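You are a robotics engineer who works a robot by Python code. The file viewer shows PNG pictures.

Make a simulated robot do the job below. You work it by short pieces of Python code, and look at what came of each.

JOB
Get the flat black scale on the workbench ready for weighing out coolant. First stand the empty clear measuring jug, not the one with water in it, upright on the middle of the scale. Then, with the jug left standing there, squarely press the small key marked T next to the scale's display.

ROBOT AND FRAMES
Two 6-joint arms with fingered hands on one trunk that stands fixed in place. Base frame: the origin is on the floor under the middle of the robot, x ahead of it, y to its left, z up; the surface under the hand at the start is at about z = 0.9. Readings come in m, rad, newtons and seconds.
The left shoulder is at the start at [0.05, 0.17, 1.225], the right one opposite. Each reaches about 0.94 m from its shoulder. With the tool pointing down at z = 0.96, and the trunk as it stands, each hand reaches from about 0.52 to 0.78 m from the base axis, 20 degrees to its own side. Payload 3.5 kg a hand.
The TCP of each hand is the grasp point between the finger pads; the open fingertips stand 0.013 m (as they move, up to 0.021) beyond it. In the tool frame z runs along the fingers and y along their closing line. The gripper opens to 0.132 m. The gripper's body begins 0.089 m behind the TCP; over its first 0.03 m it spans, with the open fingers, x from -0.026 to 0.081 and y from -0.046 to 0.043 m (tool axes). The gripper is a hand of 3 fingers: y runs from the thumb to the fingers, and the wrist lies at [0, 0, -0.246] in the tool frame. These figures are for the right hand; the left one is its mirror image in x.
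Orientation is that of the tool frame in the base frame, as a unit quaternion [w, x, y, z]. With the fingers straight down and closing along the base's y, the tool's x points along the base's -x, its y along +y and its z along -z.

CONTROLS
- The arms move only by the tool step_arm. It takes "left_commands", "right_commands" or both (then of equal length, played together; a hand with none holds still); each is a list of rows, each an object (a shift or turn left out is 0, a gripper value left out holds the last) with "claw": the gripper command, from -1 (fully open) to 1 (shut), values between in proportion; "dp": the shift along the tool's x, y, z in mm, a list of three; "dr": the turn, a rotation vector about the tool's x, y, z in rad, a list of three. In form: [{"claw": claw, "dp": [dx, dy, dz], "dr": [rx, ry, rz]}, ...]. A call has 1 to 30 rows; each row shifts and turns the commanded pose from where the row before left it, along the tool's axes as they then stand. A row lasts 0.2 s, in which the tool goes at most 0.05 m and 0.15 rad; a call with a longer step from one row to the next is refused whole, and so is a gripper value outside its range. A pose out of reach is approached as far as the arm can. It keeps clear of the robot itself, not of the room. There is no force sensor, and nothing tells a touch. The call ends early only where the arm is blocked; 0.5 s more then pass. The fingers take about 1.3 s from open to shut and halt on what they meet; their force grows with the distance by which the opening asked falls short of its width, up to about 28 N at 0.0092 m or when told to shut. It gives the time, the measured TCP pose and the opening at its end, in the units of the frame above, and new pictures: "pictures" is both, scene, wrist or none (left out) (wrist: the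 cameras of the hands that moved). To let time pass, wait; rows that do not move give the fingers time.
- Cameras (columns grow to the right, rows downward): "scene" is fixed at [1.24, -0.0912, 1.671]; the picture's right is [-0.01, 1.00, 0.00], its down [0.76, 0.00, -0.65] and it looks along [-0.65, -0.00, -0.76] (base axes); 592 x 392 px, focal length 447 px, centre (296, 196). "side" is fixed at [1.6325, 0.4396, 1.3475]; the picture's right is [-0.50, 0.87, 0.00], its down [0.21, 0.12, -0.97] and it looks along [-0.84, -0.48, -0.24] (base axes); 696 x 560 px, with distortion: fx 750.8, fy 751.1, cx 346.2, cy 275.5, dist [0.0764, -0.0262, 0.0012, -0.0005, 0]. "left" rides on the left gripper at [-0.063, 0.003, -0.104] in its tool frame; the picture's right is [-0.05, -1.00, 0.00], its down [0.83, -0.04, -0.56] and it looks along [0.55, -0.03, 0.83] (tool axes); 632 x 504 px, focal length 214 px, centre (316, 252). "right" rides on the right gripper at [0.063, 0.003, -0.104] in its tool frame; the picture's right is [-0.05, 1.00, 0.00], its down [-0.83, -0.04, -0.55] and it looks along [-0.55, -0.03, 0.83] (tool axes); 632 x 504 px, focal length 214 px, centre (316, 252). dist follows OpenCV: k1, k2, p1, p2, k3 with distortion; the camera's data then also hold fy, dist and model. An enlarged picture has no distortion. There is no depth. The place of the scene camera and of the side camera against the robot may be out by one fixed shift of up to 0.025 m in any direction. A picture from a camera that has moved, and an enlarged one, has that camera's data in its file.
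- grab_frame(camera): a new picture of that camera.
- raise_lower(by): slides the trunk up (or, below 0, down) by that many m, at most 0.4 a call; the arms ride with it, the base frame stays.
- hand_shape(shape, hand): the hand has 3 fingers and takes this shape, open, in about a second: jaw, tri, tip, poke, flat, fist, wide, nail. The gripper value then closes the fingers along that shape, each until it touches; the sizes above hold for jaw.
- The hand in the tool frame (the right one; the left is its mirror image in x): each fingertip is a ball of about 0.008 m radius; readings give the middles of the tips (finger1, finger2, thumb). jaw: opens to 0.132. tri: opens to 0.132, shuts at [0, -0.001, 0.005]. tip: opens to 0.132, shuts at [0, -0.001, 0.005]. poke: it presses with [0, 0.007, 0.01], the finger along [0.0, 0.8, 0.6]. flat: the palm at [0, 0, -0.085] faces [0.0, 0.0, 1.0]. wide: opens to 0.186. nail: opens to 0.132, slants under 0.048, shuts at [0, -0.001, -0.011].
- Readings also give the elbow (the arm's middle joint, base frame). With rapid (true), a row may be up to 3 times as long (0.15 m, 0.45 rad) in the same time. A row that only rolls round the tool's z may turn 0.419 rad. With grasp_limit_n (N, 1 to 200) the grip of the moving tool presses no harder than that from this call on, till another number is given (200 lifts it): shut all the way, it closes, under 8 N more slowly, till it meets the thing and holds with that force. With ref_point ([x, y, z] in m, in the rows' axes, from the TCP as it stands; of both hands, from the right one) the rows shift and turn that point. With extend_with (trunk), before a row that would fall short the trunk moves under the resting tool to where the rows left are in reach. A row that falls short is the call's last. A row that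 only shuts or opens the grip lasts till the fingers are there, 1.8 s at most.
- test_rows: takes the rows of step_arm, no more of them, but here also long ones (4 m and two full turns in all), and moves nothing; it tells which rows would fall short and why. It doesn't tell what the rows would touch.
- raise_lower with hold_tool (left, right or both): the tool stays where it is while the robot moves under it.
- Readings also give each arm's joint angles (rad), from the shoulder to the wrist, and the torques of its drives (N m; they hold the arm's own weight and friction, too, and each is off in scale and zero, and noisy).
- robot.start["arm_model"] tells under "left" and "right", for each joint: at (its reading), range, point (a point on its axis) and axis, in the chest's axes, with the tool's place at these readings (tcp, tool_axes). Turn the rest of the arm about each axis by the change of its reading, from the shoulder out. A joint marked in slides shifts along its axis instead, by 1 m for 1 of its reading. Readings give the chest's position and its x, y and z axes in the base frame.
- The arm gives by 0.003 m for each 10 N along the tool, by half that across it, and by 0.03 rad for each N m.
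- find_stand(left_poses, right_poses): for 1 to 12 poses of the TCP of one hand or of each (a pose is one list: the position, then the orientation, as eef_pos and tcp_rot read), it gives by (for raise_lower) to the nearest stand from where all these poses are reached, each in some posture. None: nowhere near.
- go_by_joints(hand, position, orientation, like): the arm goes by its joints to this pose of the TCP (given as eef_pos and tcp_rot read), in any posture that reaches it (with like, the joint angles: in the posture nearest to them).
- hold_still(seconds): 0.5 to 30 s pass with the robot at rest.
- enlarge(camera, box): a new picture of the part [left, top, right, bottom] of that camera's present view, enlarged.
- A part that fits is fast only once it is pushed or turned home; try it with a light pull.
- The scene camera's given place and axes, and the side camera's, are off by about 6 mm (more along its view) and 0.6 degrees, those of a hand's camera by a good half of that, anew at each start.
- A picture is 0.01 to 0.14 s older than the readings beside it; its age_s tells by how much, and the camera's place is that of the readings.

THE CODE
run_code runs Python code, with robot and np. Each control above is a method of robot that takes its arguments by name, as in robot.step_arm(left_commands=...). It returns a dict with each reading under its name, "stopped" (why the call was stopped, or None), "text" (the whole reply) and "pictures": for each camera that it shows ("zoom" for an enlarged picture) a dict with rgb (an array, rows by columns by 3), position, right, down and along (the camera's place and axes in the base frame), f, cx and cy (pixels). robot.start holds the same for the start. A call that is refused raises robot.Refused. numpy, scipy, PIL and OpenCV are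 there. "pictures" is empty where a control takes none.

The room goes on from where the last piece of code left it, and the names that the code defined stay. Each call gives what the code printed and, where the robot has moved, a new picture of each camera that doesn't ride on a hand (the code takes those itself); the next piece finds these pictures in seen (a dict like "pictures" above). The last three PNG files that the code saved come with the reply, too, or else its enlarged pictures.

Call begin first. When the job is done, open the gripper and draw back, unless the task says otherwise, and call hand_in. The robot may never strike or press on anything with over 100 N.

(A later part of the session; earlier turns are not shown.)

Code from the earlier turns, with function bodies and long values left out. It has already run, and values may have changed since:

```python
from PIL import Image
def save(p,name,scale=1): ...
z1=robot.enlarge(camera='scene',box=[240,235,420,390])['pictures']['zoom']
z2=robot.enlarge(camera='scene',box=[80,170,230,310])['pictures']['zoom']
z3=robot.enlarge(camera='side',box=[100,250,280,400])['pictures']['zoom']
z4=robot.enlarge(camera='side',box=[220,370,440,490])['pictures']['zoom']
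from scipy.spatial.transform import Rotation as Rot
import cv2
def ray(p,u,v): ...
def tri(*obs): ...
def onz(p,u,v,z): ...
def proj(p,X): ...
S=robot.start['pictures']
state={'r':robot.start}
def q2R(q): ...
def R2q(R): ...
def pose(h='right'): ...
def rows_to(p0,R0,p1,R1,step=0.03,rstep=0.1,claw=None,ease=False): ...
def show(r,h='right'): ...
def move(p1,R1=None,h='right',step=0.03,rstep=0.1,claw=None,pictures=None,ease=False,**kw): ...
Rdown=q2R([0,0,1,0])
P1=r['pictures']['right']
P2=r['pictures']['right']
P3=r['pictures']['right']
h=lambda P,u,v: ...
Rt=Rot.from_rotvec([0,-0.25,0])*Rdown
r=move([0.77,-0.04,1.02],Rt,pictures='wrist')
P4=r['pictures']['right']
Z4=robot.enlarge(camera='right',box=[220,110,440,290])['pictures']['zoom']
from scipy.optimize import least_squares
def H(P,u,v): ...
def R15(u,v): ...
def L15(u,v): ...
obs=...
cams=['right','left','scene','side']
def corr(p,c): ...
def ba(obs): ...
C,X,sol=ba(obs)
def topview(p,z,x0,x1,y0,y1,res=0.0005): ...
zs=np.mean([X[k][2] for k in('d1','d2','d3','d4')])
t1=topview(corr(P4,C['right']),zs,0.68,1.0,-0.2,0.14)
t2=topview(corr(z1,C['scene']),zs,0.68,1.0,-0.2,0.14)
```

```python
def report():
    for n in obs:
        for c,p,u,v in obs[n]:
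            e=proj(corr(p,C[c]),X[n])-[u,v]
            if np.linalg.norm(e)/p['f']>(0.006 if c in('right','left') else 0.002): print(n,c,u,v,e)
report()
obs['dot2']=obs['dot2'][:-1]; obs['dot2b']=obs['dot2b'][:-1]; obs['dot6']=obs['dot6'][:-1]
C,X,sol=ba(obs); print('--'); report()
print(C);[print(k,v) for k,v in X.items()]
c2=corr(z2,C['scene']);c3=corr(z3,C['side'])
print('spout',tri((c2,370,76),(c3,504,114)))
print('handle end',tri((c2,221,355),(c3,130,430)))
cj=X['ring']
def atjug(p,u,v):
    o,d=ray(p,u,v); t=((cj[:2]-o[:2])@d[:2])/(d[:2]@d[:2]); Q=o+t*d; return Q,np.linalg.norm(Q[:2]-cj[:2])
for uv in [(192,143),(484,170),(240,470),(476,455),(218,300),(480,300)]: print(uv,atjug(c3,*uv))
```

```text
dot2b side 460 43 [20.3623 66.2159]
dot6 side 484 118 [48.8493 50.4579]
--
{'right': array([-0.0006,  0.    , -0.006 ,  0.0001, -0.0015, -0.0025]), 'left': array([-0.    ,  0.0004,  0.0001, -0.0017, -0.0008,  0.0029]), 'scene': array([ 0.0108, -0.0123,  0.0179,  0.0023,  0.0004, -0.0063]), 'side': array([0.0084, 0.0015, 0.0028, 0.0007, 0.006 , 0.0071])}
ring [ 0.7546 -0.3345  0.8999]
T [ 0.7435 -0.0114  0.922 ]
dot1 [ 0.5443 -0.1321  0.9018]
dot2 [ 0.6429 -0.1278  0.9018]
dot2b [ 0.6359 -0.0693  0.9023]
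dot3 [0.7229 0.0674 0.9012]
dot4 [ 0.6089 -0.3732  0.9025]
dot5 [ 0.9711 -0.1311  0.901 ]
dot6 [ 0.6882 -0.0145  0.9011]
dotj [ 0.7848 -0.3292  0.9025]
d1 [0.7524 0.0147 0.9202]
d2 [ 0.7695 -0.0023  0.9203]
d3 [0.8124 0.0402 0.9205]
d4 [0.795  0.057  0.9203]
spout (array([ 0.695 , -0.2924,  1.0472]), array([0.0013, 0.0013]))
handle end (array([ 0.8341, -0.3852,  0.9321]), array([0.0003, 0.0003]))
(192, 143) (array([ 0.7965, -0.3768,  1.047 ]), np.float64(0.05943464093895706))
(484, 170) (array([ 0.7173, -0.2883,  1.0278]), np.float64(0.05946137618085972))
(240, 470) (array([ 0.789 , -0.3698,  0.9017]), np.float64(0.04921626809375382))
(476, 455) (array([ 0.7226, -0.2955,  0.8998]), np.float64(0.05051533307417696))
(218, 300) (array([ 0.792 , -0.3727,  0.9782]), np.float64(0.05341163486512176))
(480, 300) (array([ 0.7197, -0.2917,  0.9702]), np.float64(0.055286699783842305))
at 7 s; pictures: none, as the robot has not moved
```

```python
r=move([0.66,-0.10,1.12],Rdown)
def zoom_at(cam,Xp,half,name,scale=1):
    p=corr(S[cam],C[cam]); u,v=proj(p,Xp); W,Hh=p['rgb'].shape[1],p['rgb'].shape[0]
    hw=half; hh=half*Hh/W
    u=min(max(u,hw),W-hw); v=min(max(v,hh),Hh-hh)
    z=robot.enlarge(camera=cam,box=[int(u-hw),int(v-hh),int(u+hw),int(v+hh)])['pictures']['zoom']
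    if name: save(z,name,scale)
    return corr(z,C[cam])
za=zoom_at('side',[0.66,-0.10,1.17],90,'a.png')
r=robot.hand_shape(shape='poke',hand='right'); state['r']=r; print(r['text'])
zb=zoom_at('side',[0.66,-0.10,1.17],90,'b.png')
g=robot.grab_frame(camera='right')['pictures']['right']; save(g,'c.png',1.5)
```

```text
t 8.3 stopped None pos [0.6575, -0.0988, 1.1197] z [ 0.006 -0.    -1.   ] x [-1.     0.004 -0.006] w 0.1318
   j [-0.117, 1.801, 0.0, 0.206, 0.0, -1.796, -1.45] tq [-0.29, 10.39, -1.06, 6.0, -0.04, -0.03, 0.02] chest [0.0023, 0.0, 1.2248]
clock: 9.9
left_eef_pos: [0.5863, 0.1873, 1.2279]
left_tcp_rot: [-0.001, 0.0, 1.0, -0.001]
left_gripper_width: 0.1317
left_shape: jaw
left_fingertips: [[-0.011, 0.0741, 0.0056], [0.0127, 0.074, 0.0055], [0.0001, -0.0749, 0.0043]]
left_joint angles: [0.031, 2.007, 0.0, 0.169, 0.0, -2.007, 1.539]
left_joint torques: [-0.23, 10.19, 0.15, 12.41, 0.09, -0.03, 0.1]
left_elbow: [0.4935, 0.1839, 1.4334]
right_eef_pos: [0.659, -0.0987, 1.1198]
right_tcp_rot: [0.002, 0.002, 1.0, -0.001]
right_gripper_width: 0.0001
right_shape: poke
right_fingertips: [[0.0121, 0.0163, -0.0187], [-0.012, 0.016, -0.0191], [-0.0001, 0.0278, -0.0144]]
right_joint angles: [-0.117, 1.801, 0.0, 0.206, -0.002, -1.798, -1.45]
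right_joint torques: [-0.1, 10.03, -0.93, 5.45, 0.04, 0.06, -0.01]
right_elbow: [0.5585, -0.1075, 1.3458]
trunk travel left (down, up): [-0.71, 0.0]
chest position: [0.0024, 0.0, 1.2248]
chest axes: [[1.0, 0.0, -0.0011], [0.0, 1.0, -0.0001], [0.0011, 0.0001, 1.0]]
at 10 s; pictures: scene, side, a.png, b.png, c.png
```

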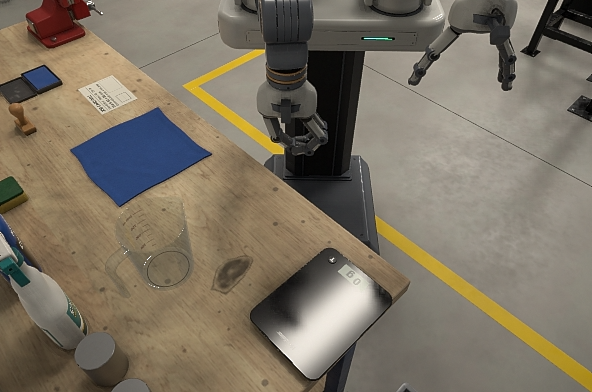

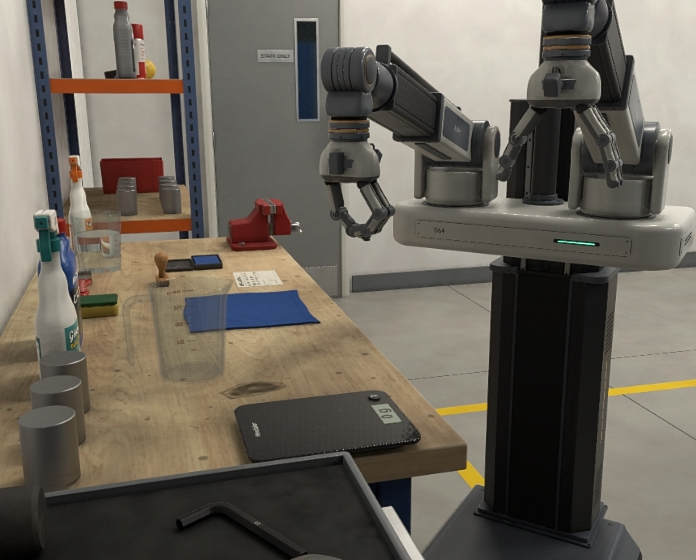

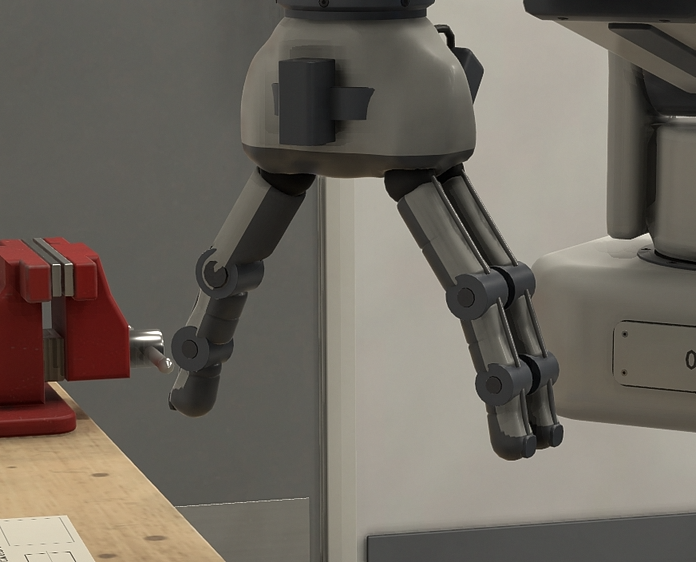

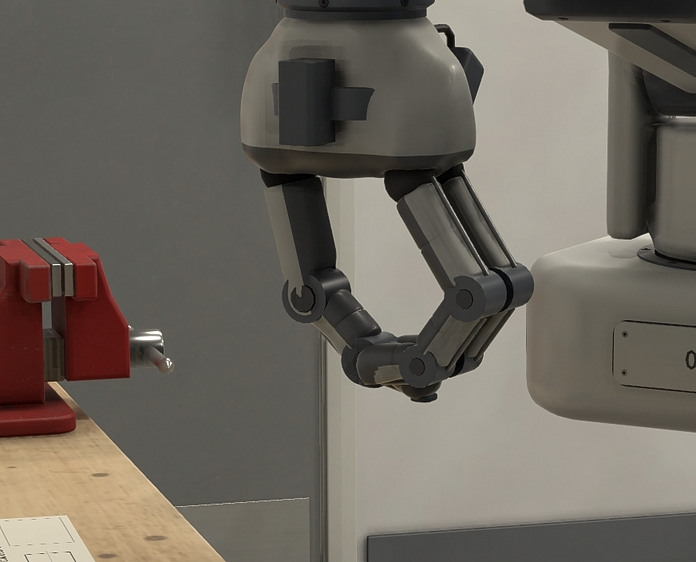

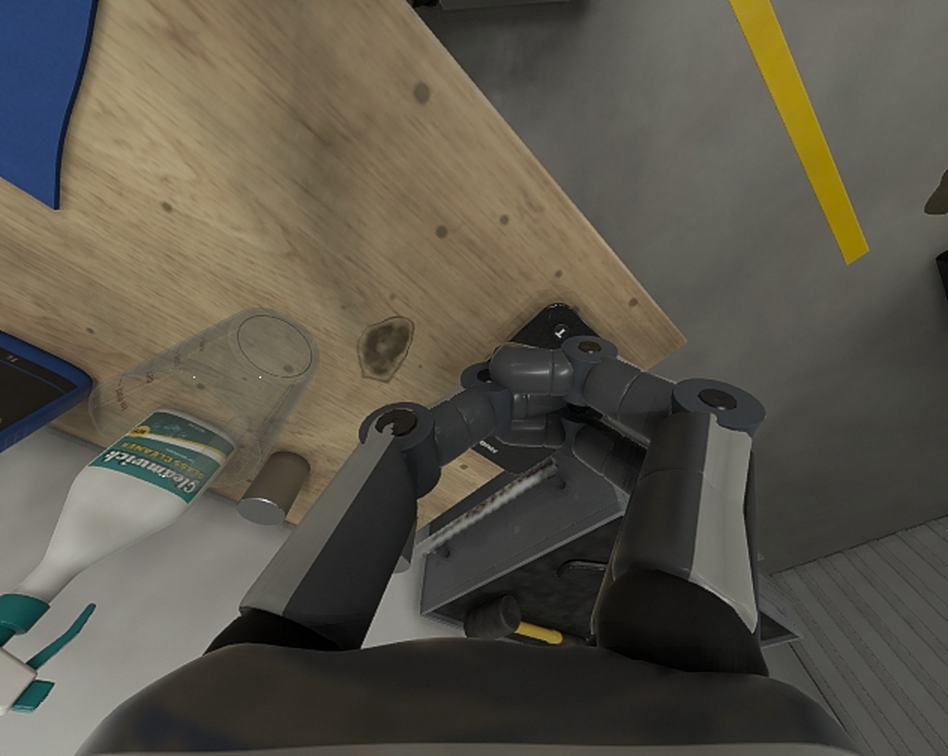

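```python
r=robot.hold_still(seconds=1.5); state['r']=r; print(r['right_fingertips'],r['right_gripper_width'])
zb=zoom_at('side',[0.66,-0.10,1.15],60,'a.png')
zc=zoom_at('scene',[0.66,-0.10,1.15],50,'b.png')
```

```text
[[0.0123, 0.0157, -0.0203], [-0.011, 0.0159, -0.0202], [0.0002, 0.0279, -0.0162]] 0.0001
at 11 s; pictures: scene, side, a.png, b.png
```

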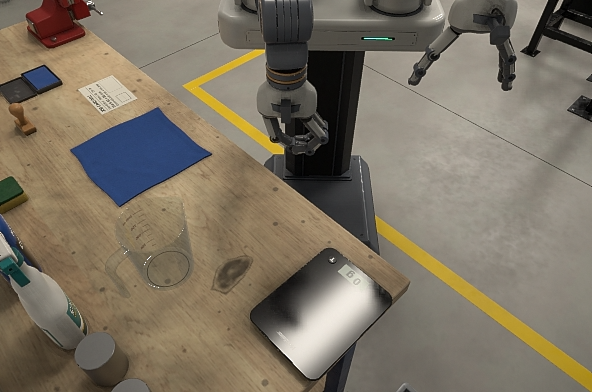

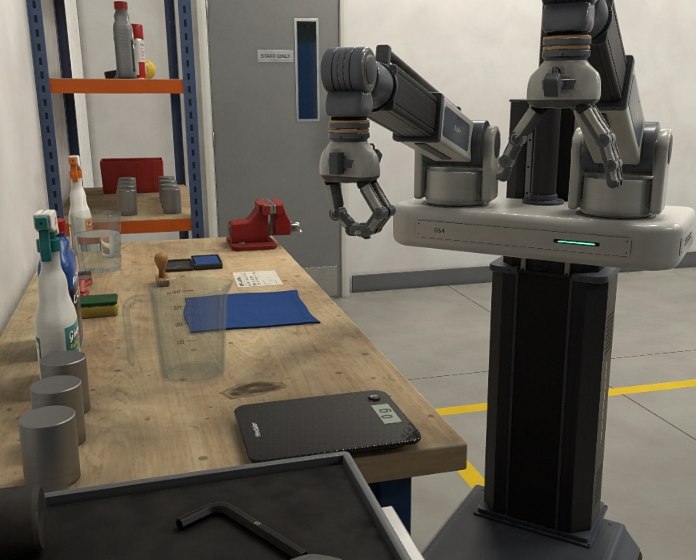

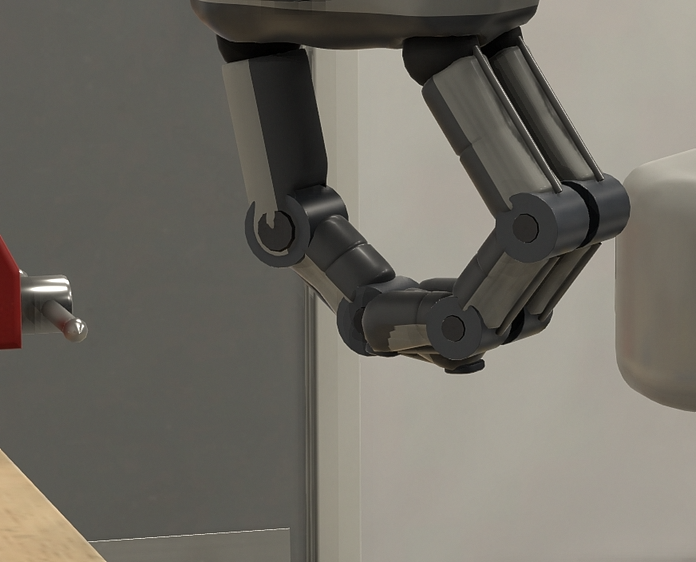

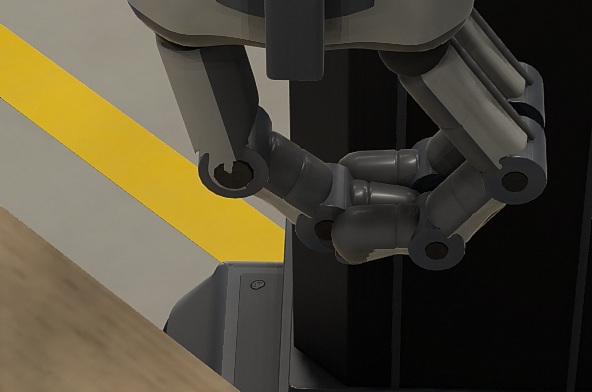

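```python
r=robot.hand_shape(shape='jaw',hand='right'); state['r']=r; print(r['right_fingertips'],r['right_gripper_width'])
def Rside(az,pitch):
    az=np.radians(az);pt=np.radians(pitch)
    z=np.array([np.cos(az)*np.cos(pt),np.sin(az)*np.cos(pt),-np.sin(pt)])
    x=np.array([np.cos(az)*np.sin(pt),np.sin(az)*np.sin(pt),np.cos(pt)])
    return Rot.from_matrix(np.stack([x,np.cross(z,x),z],1))
AM=robot.start['arm_model']
def fk(q,h='right',chest=np.array([0.0023,0,1.2249])):
    m=AM[h]; p=np.array(m['tcp']); R=np.array(m['tool_axes']).T
    for i in range(6,-1,-1):
        d=q[i]-m['at'][i]; a=np.array(m['axis'][i]); o=np.array(m['point'][i])
        if not a.any(): continue
        if m['slides'][i]: p=p+a*d
        else:
            Q=Rot.from_rotvec(a*d).as_matrix(); p=o+Q@(p-o); R=Q@R
    return p+chest,Rot.from_matrix(R)
def ik(p,R,q0,h='right',chest=np.array([0.0023,0,1.2249])):
    idx=[0,1,3,4,5,6]
    def full(x):
        q=np.zeros(7);q[idx]=x;return q
    def f(x):
        pp,RR=fk(full(x),h,chest);return np.r_[pp-p,0.3*(RR.inv()*R).as_rotvec()]
    s=least_squares(f,np.array(q0)[idx]);return full(s.x),np.linalg.norm(s.fun)
print(fk(r['right_joint angles'])[0],r['right_eef_pos'])
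cj=np.array([0.7546,-0.3345,0.901]); cs=np.array([0.845,-0.0375,0.9203])
for pitch in (0,5,10,35):
  print('pitch',pitch)
  Rg=Rside(-13,pitch); zg=Rg.as_matrix()[:,2]; pg=cj+[0,0,0.08]
  for nm,p,R in [('pre',pg-0.11*zg,Rg),('prehigh',pg-0.11*zg+[0,0,0.1],Rg),('grasp',pg,Rg),('lift',pg+[0,0,0.06],Rg),('place',cs+[0,0,0.08],Rside(10,pitch)),('place0',cs+[0,0,0.08],Rside(-5,pitch))]:
    print(nm,ik(p,R,[0.2,1.2,0,0.1,0,0.4 if pitch<20 else -0.3,1.57]))
```

```text
[[0.0127, 0.0688, 0.0055], [-0.0119, 0.0699, 0.0065], [-0.0001, -0.072, 0.0061]] 0.13
[ 0.6573 -0.099   1.1227] [0.659, -0.0987, 1.1198]
pitch 0
pre (array([ 0.2329,  0.9802,  0.    ,  0.0204, -0.0108,  0.5896,  1.5798]), np.float64(4.316045482329069e-13))
prehigh (array([ 0.2329,  1.1929,  0.    , -0.0263, -0.0163,  0.3769,  1.586 ]), np.float64(2.465398052777959e-09))
grasp (array([ 0.2315,  1.0947,  0.    ,  0.1154, -0.0101,  0.4751,  1.5798]), np.float64(1.6529485374570222e-10))
lift (array([ 0.2315,  1.1994,  0.    ,  0.0907, -0.0128,  0.3704,  1.5827]), np.float64(3.409160674749099e-13))
place (array([-0.1612,  1.1859,  0.    ,  0.1822, -0.0355,  0.3841,  1.6041]), np.float64(9.721698681249522e-11))
place0 (array([-0.2737,  1.1928,  0.    ,  0.1926,  0.7981,  0.5158,  0.8427]), np.float64(3.422270664550254e-12))
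pitch 5
pre (array([ 0.2329,  1.0427,  0.    ,  0.0051, -0.014 ,  0.4398,  1.5829]), np.float64(2.644180385716832e-13))
prehigh (array([ 0.2329,  1.2694,  0.    , -0.0353, -0.0281,  0.2132,  1.5978]), np.float64(6.528307898129402e-13))
grasp (array([ 0.2315,  1.1318,  0.    ,  0.1067, -0.0134,  0.3507,  1.583 ]), np.float64(6.706612071859468e-11))
lift (array([ 0.2315,  1.2398,  0.    ,  0.0842, -0.0191,  0.2428,  1.5889]), np.float64(6.686685559685732e-10))
place (array([-0.1612,  1.22  ,  0.    ,  0.1754, -0.0511,  0.2629,  1.6194]), np.float64(8.314362154724659e-11))
place0 (array([-0.2731,  1.2264,  0.    ,  0.1858,  0.9875,  0.4344,  0.6622]), np.float64(7.6409071445121e-14))
pitch 10
pre (array([ 0.2328,  1.1121,  0.    , -0.0059, -0.0208,  0.2832,  1.5898]), np.float64(1.4651455321983582e-13))
prehigh (array([ 0.2328,  1.35  ,  0.    , -0.0394, -0.1283,  0.0456,  1.6979]), np.float64(2.2988832701778754e-13))
grasp (array([ 0.2315,  1.1711,  0.    ,  0.1006, -0.0203,  0.2241,  1.5898]), np.float64(2.2247757748146906e-09))
lift (array([ 0.2315,  1.2819,  0.    ,  0.0804, -0.0399,  0.1134,  1.6096]), np.float64(1.4714571123634745e-13))
place (array([-0.1613,  1.2555,  0.    ,  0.1711, -0.0938,  0.1404,  1.6617]), np.float64(2.474028926326167e-09))
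place0 (array([-0.2714,  1.2612,  0.    ,  0.1815,  1.2506,  0.3727,  0.4075]), np.float64(1.1287579310355535e-10))
pitch 35
pre (array([ 0.232 ,  1.4762,  0.    ,  0.0124,  0.0084, -0.5173,  1.5606]), np.float64(3.868816643116572e-12))
prehigh (array([ 0.232 ,  1.7074,  0.    ,  0.0146,  0.0061, -0.7485,  1.5634]), np.float64(3.7082829112937724e-09))
grasp (array([ 0.2311,  1.3735,  0.    ,  0.1108,  0.0085, -0.4146,  1.5606]), np.float64(1.2692902730279265e-09))
lift (array([ 0.2311,  1.4864,  0.    ,  0.1024,  0.0068, -0.5275,  1.5625]), np.float64(9.959212957789622e-09))
place (array([-0.1621,  1.4311,  0.    ,  0.1888,  0.0227, -0.4722,  1.5437]), np.float64(1.7713641554122357e-15))
place0 (array([-0.2478,  1.433 ,  0.    ,  0.1972, -0.5267, -0.5649,  2.2249]), np.float64(8.009403259552647e-09))
at 12 s; pictures: scene, side
```

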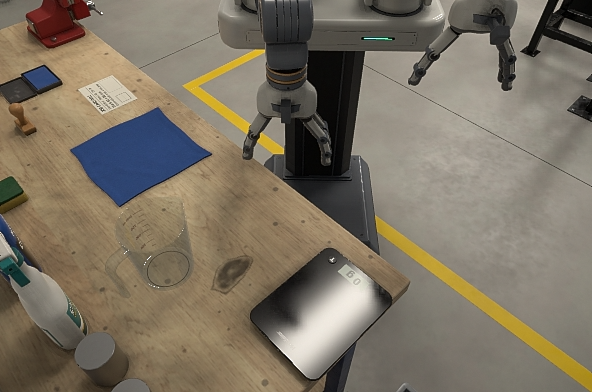

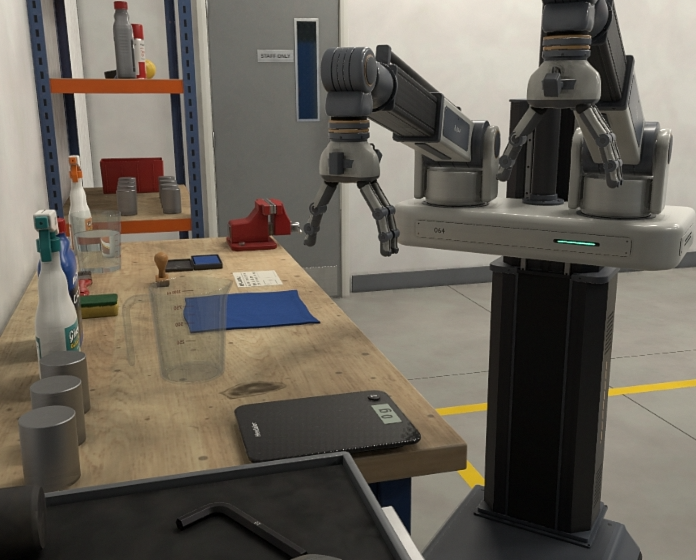

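```python
r=robot.step_arm(right_commands=[{'dr':[0,0,0.302],'claw':-1}]*10); state['r']=r; show(r)
pt=np.array([0.72,-0.17,1.11]); Rt=Rside(0,4)
q,e=ik(pt,Rt,[0,1.3,0,0.05,0,0.2,1.57]); print(q,e)
r=robot.go_by_joints(hand='right',position=pt.tolist(),orientation=R2q(Rt),like=q.tolist()); state['r']=r; show(r)
g=robot.grab_frame(camera='right')['pictures']['right']; P5=g; save(g,'a.png',2)
```

```text
t 14.8 stopped None pos [0.6594, -0.1002, 1.1208] z [ 0.0039  0.0022 -1.    ] x [0.9933 0.1158 0.0041] w 0.1317
   j [-0.113, 1.801, 0.0, 0.208, 0.002, -1.798, 1.571] tq [0.12, 9.92, -0.78, 5.83, 0.07, 0.04, -0.01] chest [0.0024, 0.0, 1.2249]
[ 0.0003  1.3406  0.      0.0144 -0.002   0.1593  1.573 ] 1.2131882544520016e-11
t 17.6 stopped None pos [0.7185, -0.1694, 1.1097] z [ 0.9973  0.0016 -0.0734] x [ 0.0735 -0.0042  0.9973] w 0.1317
   j [0.0, 1.349, 0.0, 0.014, -0.005, 0.15, 1.581] tq [-0.08, 7.25, -1.08, -3.39, -0.05, 1.31, 0.02] chest [0.0022, -0.0001, 1.2248]
at 18 s; pictures: scene, side, a.png
```

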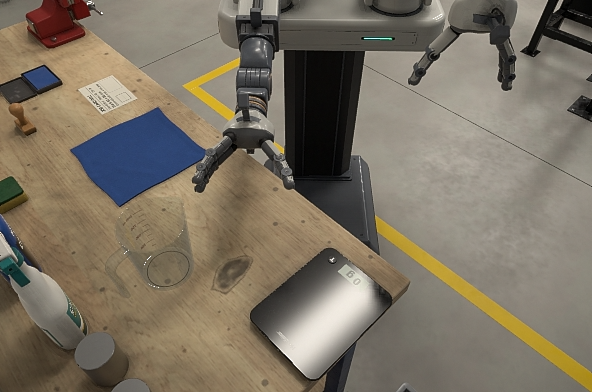

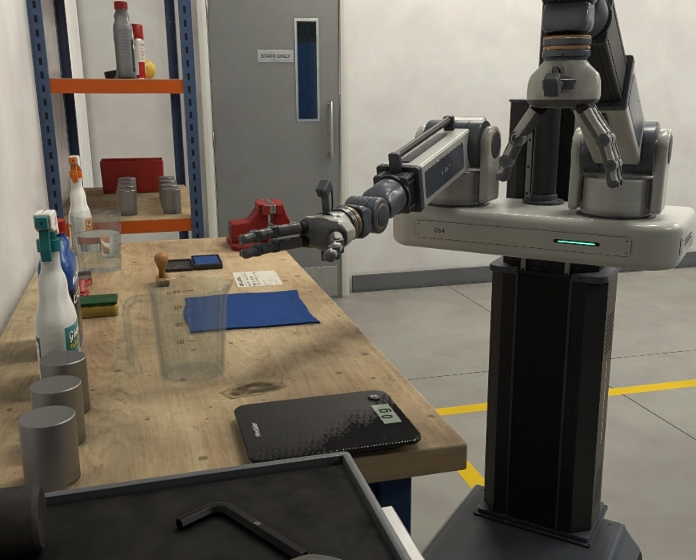

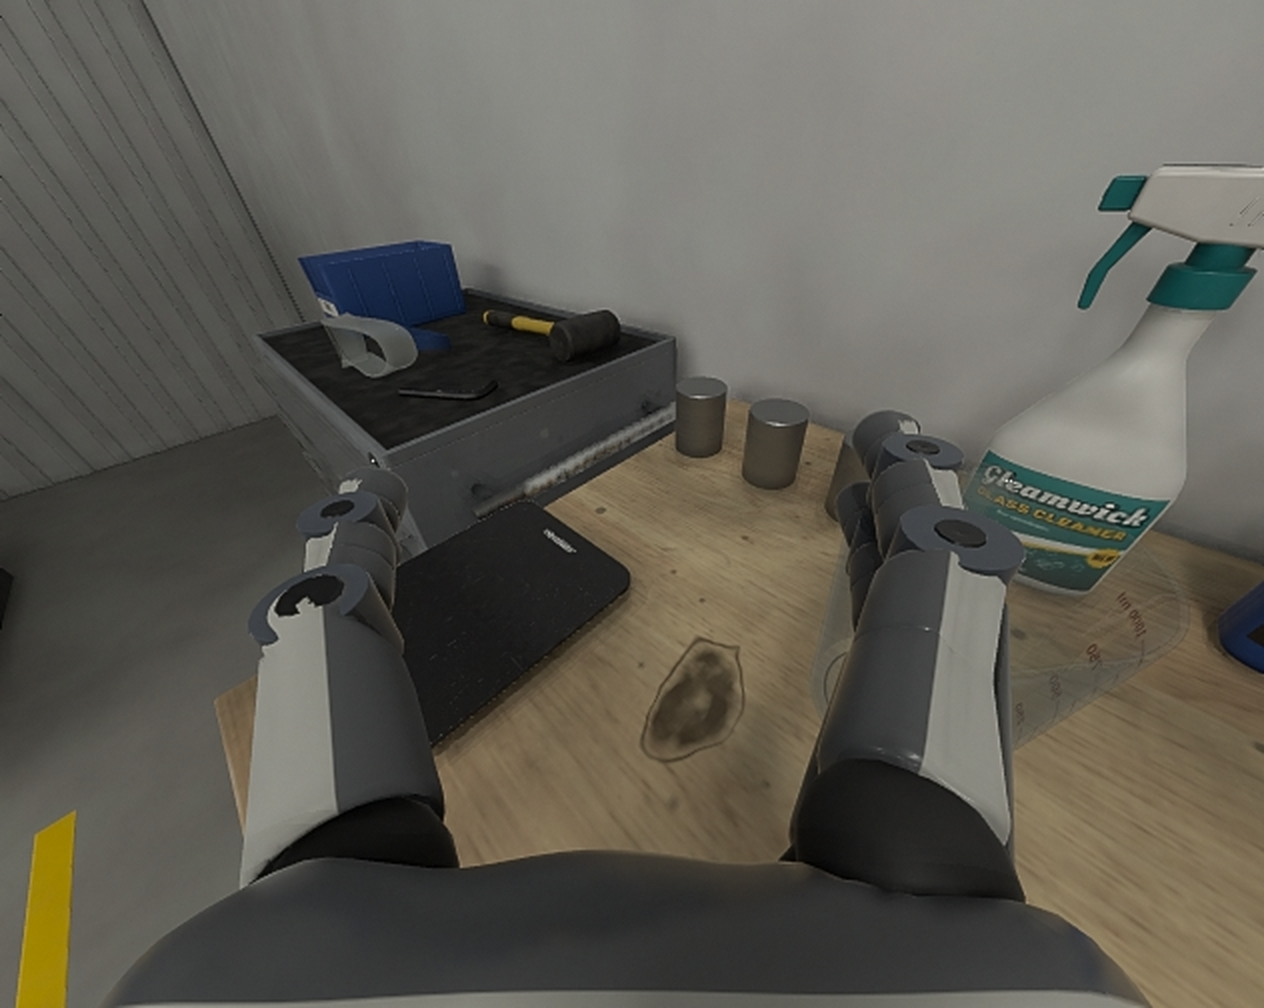

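```python
sh=np.array([0.0512,-0.1698])
def polar(rad,az,z): return np.array([sh[0]+rad*np.cos(np.radians(az)),sh[1]+rad*np.sin(np.radians(az)),z])
azj=np.degrees(np.arctan2(cj[1]-sh[1],cj[0]-sh[0])); radj=np.linalg.norm(cj[:2]-sh); print(azj,radj)
PITCH=2
p0,R0=pose()
w1=polar(0.615,0,0.99); w2=polar(0.615,azj,0.99)
print(ik(w1,Rside(0,PITCH),[0,1.3,0,0.05,0,0.2,1.57]))
rows=rows_to(p0,R0,w1,Rside(0,PITCH))+rows_to(w1,Rside(0,PITCH),w2,Rside(azj,PITCH))
print(robot.test_rows(right_commands=rows)['text'])
```

```text
-13.17830411451088 0.7224248403813369
(array([-0.0002,  1.0175,  0.    ,  0.0132,  0.0005,  0.5174,  1.5706]), np.float64(8.720052834774906e-14))
every row is in reach
right fingertips at the last pose, as now bent (base frame): [[0.64, -0.384, 1.003], [0.639, -0.384, 0.979], [0.673, -0.239, 0.99]]
at 18 s; pictures: scene, side
```

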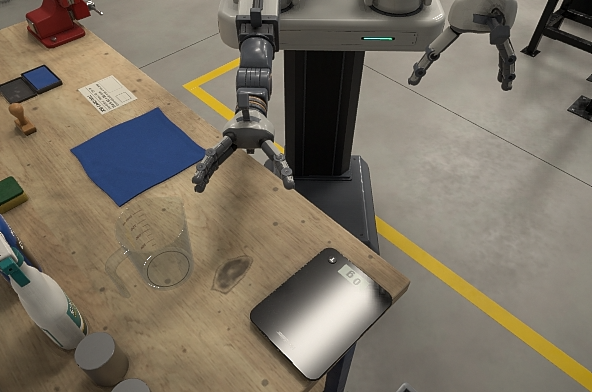

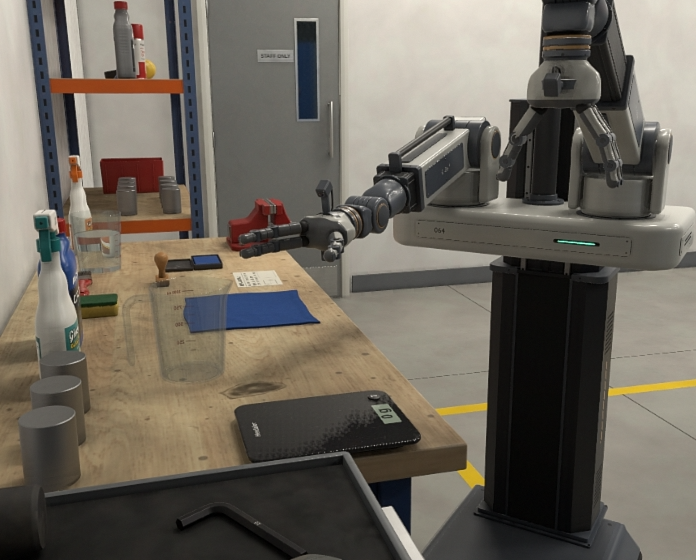

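```python
r=move(w1,Rside(0,PITCH),step=0.025)
r=move(w2,Rside(azj,PITCH),step=0.02,pictures='wrist'); P6=r['pictures']['right']
def draw_jug(p,c,name,scale=2):
    im=cv2.resize(np.asarray(p['rgb']).astype(np.uint8),None,fx=scale,fy=scale,interpolation=cv2.INTER_CUBIC)
    for rad,dz in((0.049,0),(0.059,0.146)):
        for a in np.linspace(0,2*np.pi,36,endpoint=False):
            u,v=proj(p,c+[rad*np.cos(a),rad*np.sin(a),dz])*scale
            cv2.circle(im,(int(u),int(v)),1,(255,0,0),-1)
    Image.fromarray(im).save(name)
draw_jug(corr(P6,C['right']),cj,'a.png')
```

```text
t 19.4 stopped None pos [0.6669, -0.1708, 0.9904] z [ 0.9996  0.     -0.0269] x [0.0269 0.     0.9996] w 0.1317
   j [0.003, 1.021, 0.0, 0.014, -0.005, 0.522, 1.574] tq [-0.26, 7.03, -0.82, -10.02, -0.02, 1.14, 0.01] chest [0.0022, -0.0001, 1.2249]
t 21.4 stopped None pos [0.6508, -0.3118, 0.9911] z [ 0.9722 -0.2304 -0.0418] x [ 0.0425 -0.0021  0.9991] w 0.1317
   j [0.234, 1.028, 0.0, 0.012, -0.009, 0.501, 1.571] tq [-0.4, 7.07, -0.99, -9.61, -0.01, 1.12, 0.01] chest [0.0021, -0.0003, 1.2249]
at 21 s; pictures: scene, side, a.png
```

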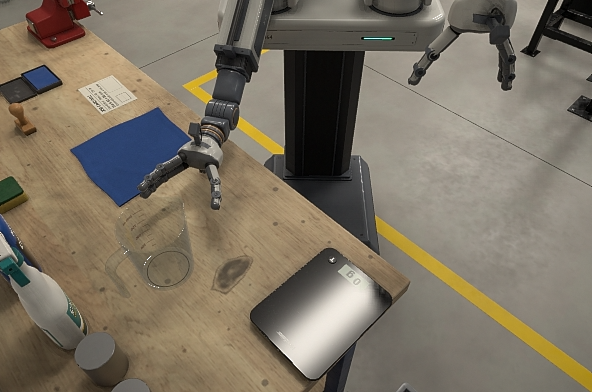

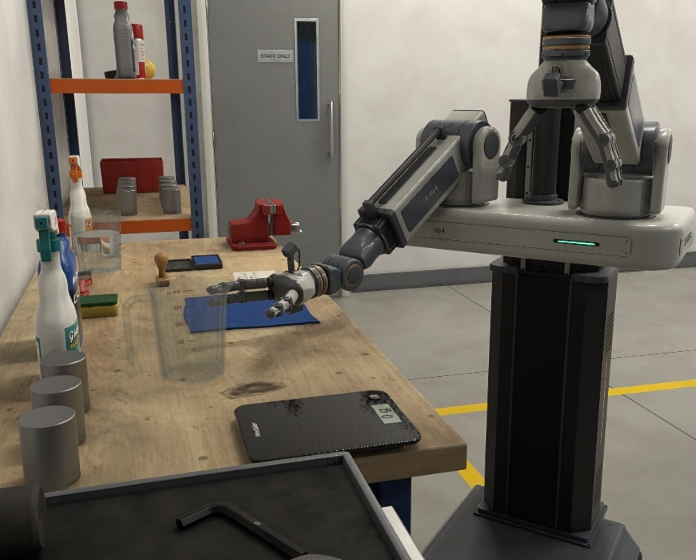

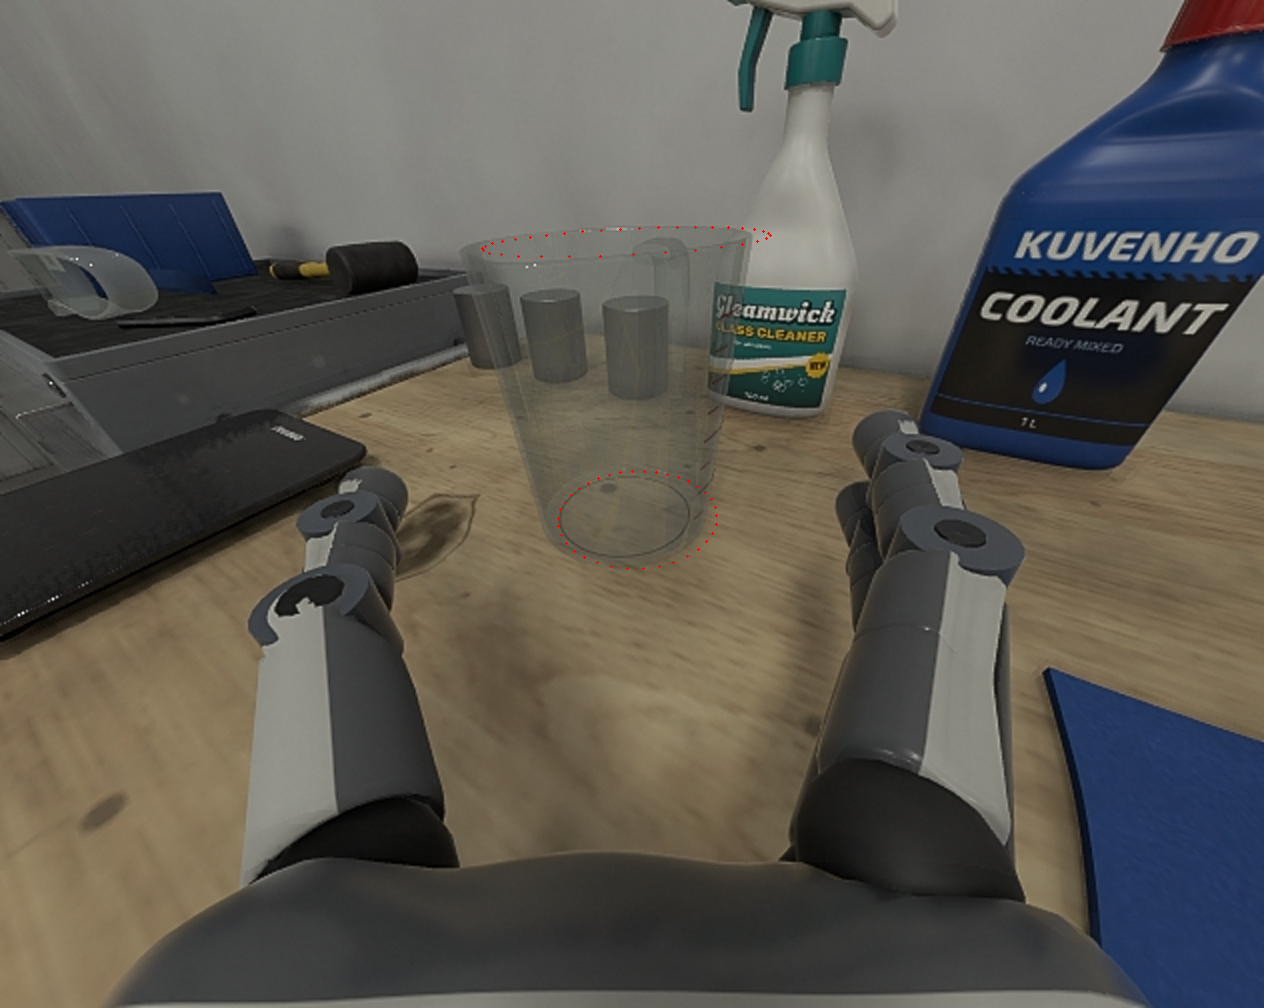

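```python
Z6=robot.enlarge(camera='right',box=[250,210,380,300])['pictures']['zoom']; save(Z6,'a.png',1.5)
obs['ring'].append(H(P6,624.5,514)); obs['dotj'].append(H(P6,608,488)); obs['dot5'].append(H(P5,600,511)); obs['dot5'].append(H(P6,365,414)); obs['dot2'].append(H(P6,102,812))
obs['cloth']=[H(P1,453,250),H(P2,260,264),H(P6,1047,668),('scene',z2,197,103),('side',z3,346,316)]
C,X,sol=ba(obs); report()
print(C);[print(k,v) for k,v in X.items()]
p,R=pose(); pc=corr(P6,C['right'])
im=cv2.resize(np.asarray(P6['rgb']).astype(np.uint8),None,fx=2,fy=2,interpolation=cv2.INTER_CUBIC)
for t in state['r']['right_fingertips']:
    Xw=p+R.apply(t)
    for pp,col in((P6,(0,255,0)),(pc,(255,0,0))):
        u,v=proj(pp,Xw)*2; rr=2*214.2*0.008/((Xw-pp['position'])@pp['along'])
        cv2.circle(im,(int(u),int(v)),int(rr),col,1)
Image.fromarray(im[350:650,250:1050]).resize((1600,600),Image.LANCZOS).save('b.png')
```

```text
{'right': array([ 0.0026, -0.0004, -0.0061, -0.0007, -0.0005, -0.0023]), 'left': array([-0.0019,  0.0002,  0.0003, -0.0017, -0.0023,  0.0017]), 'scene': array([ 0.0154, -0.0149,  0.0202, -0.0004, -0.0013, -0.0082]), 'side': array([0.0104, 0.0109, 0.0011, 0.0096, 0.0066, 0.0046])}
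ring [ 0.7547 -0.3304  0.9008]
T [ 0.7431 -0.0082  0.9226]
dot1 [ 0.5444 -0.1286  0.9019]
dot2 [ 0.6428 -0.1243  0.9015]
dot2b [ 0.6358 -0.0659  0.9026]
dot3 [0.7226 0.0704 0.902 ]
dot4 [ 0.609  -0.3698  0.9019]
dot5 [ 0.9703 -0.127   0.9022]
dot6 [ 0.6881 -0.0112  0.9016]
dotj [ 0.7847 -0.3253  0.9026]
d1 [0.752  0.0179 0.9208]
d2 [0.7691 0.0009 0.9208]
d3 [0.8122 0.0436 0.9205]
d4 [0.7948 0.0603 0.9205]
cloth [ 0.6051 -0.4661  0.9062]
at 21 s; pictures: a.png, b.png
```

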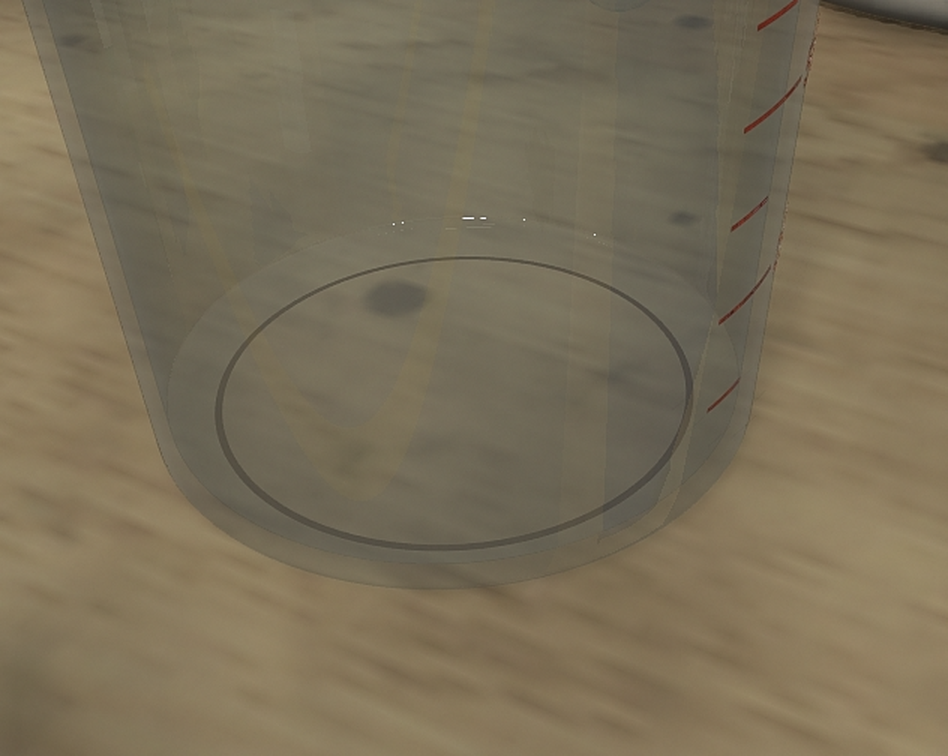

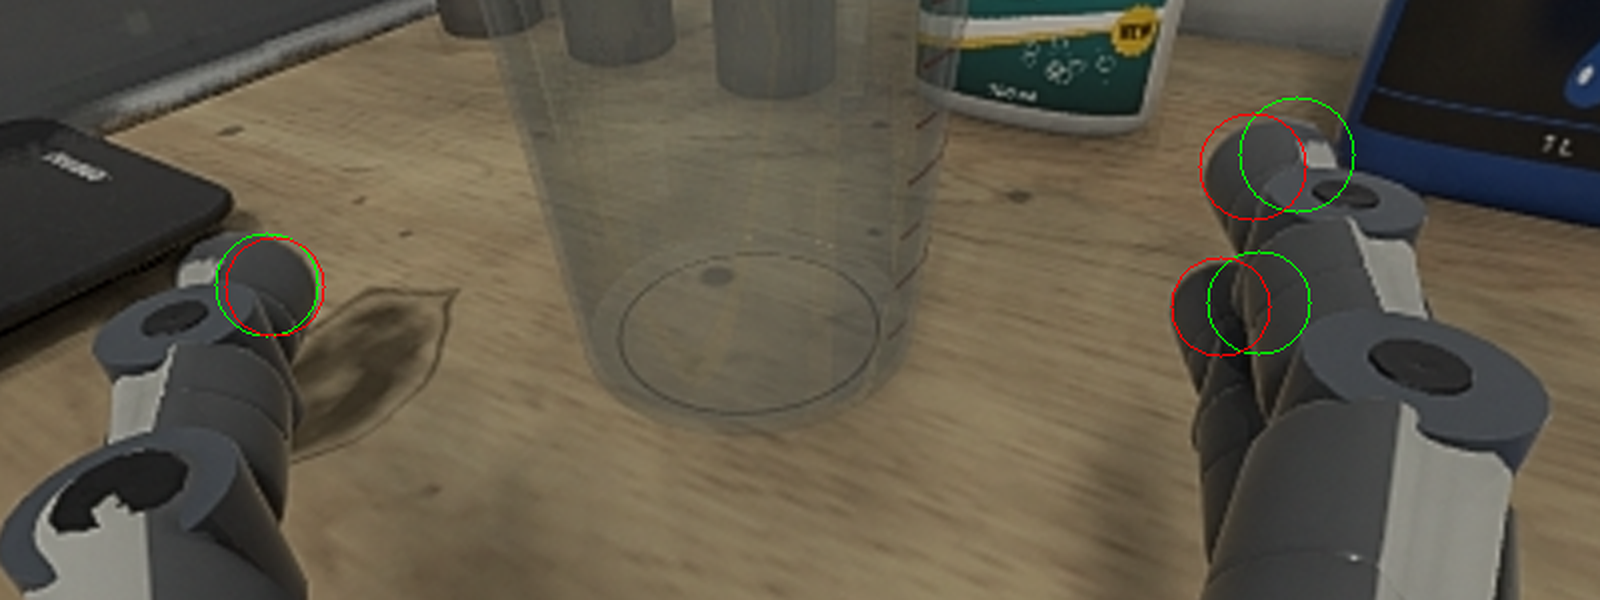

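```python
cj=np.array([X['ring'][0],X['ring'][1],0.9015])
azj=np.degrees(np.arctan2(cj[1]-sh[1],cj[0]-sh[0])); radj=np.linalg.norm(cj[:2]-sh); print(azj,radj)
Rg=Rside(azj,PITCH); ZG=0.988
r=move(polar(radj-0.09,azj,ZG),Rg,step=0.015)
r=move(polar(radj-0.035,azj,ZG),Rg,step=0.012,pictures='wrist'); P7=r['pictures']['right']
draw_jug(corr(P7,C['right']),cj,'a.png')
zc=zoom_at('scene',cj+[-0.02,0,0.08],90,'b.png',1.5)
```

```text
-12.857588369424588 0.7215931671591984
t 22.2 stopped None pos [0.6667, -0.3088, 0.989] z [ 0.975  -0.2205 -0.0286] x [ 0.0276 -0.0074  0.9996] w 0.1317
   j [0.22, 1.037, 0.0, 0.028, 0.005, 0.506, 1.567] tq [-0.03, 7.43, -1.01, -9.5, -0.06, 1.13, 0.03] chest [0.0022, -0.0003, 1.2249]
t 23.5 stopped None pos [0.7215, -0.3218, 0.9861] z [ 0.9748 -0.2192 -0.0411] x [ 0.0404 -0.0073  0.9992] w 0.1317
   j [0.222, 1.094, 0.0, 0.077, -0.002, 0.438, 1.571] tq [-0.01, 7.88, -0.94, -8.94, -0.01, 1.19, -0.02] chest [0.0023, -0.0003, 1.2248]
at 24 s; pictures: scene, side, a.png, b.png
```

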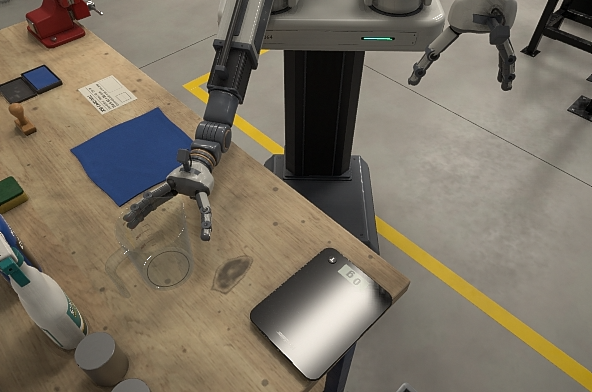

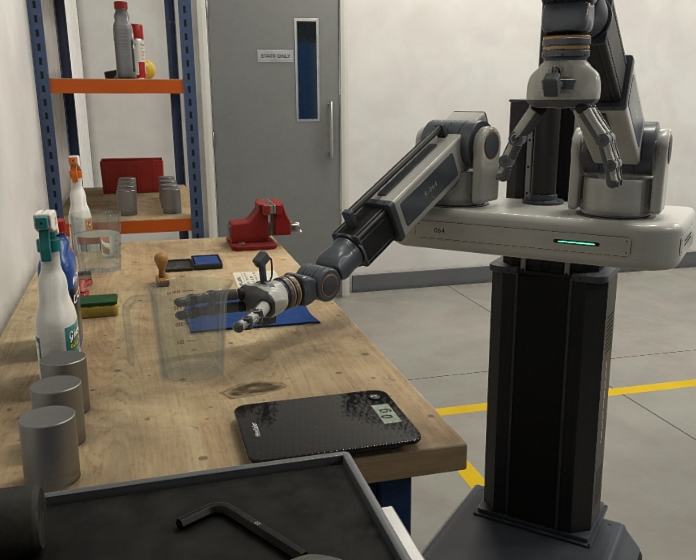

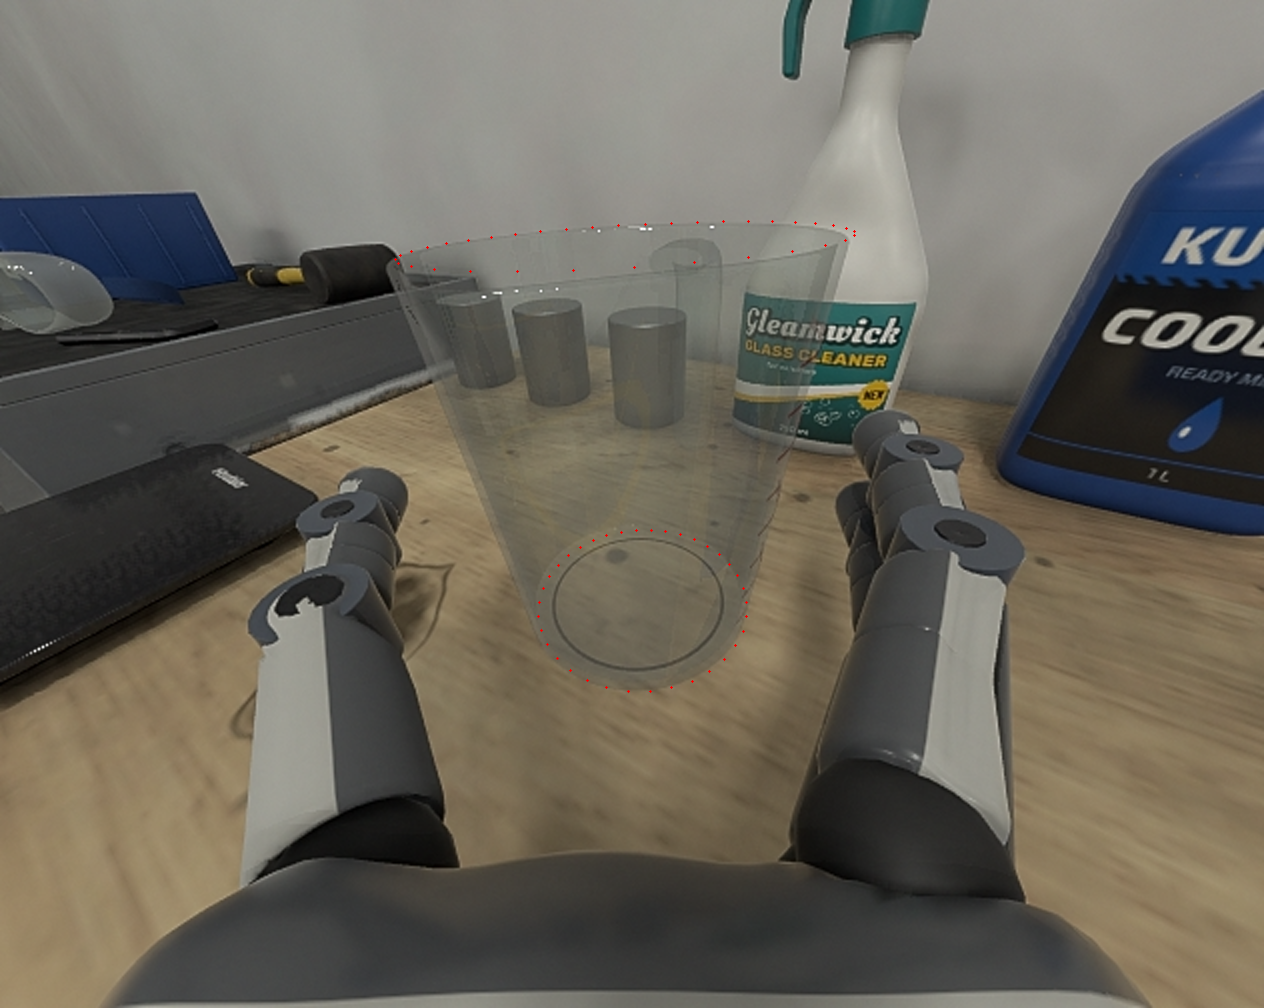

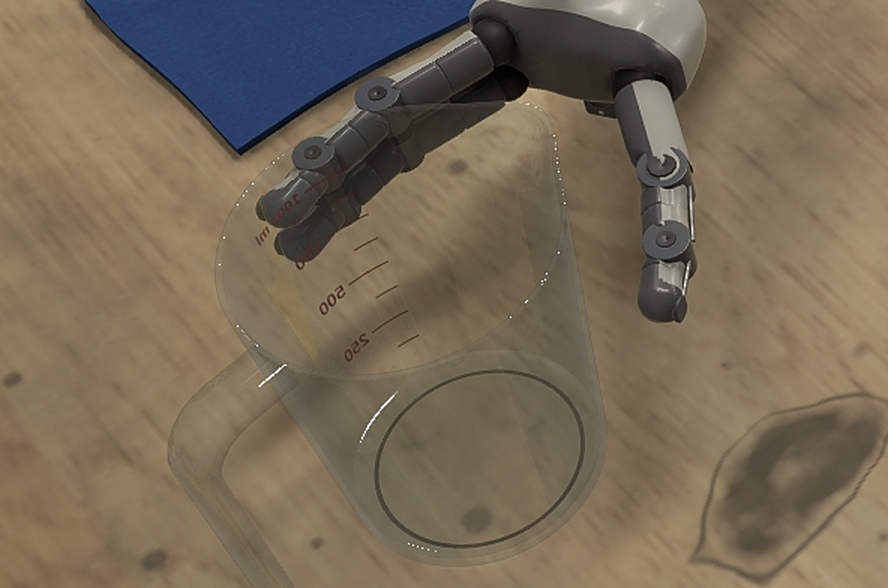

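```python
cj=cj+np.array([0.0003,0.001,0])
azj=np.degrees(np.arctan2(cj[1]-sh[1],cj[0]-sh[0])); radj=np.linalg.norm(cj[:2]-sh)
r=move(polar(radj+0.002,azj,ZG),Rside(azj,PITCH),step=0.008,pictures='wrist'); P8=r['pictures']['right']
draw_jug(corr(P8,C['right']),cj,'a.png')
zc=zoom_at('scene',cj+[-0.02,0,0.08],90,'b.png',1.5)
zd=zoom_at('side',cj+[-0.02,0,0.08],110,'c.png',1.3)
```

```text
t 24.9 stopped None pos [0.7561, -0.3312, 0.9886] z [ 0.9749 -0.2205 -0.0314] x [ 0.0304 -0.0077  0.9995] w 0.1317
   j [0.225, 1.127, 0.0, 0.108, -0.007, 0.414, 1.58] tq [-0.24, 8.71, -0.96, -8.24, 0.05, 1.11, -0.07] chest [0.0024, -0.0003, 1.2248]
at 25 s; pictures: scene, side, a.png, b.png, c.png
```

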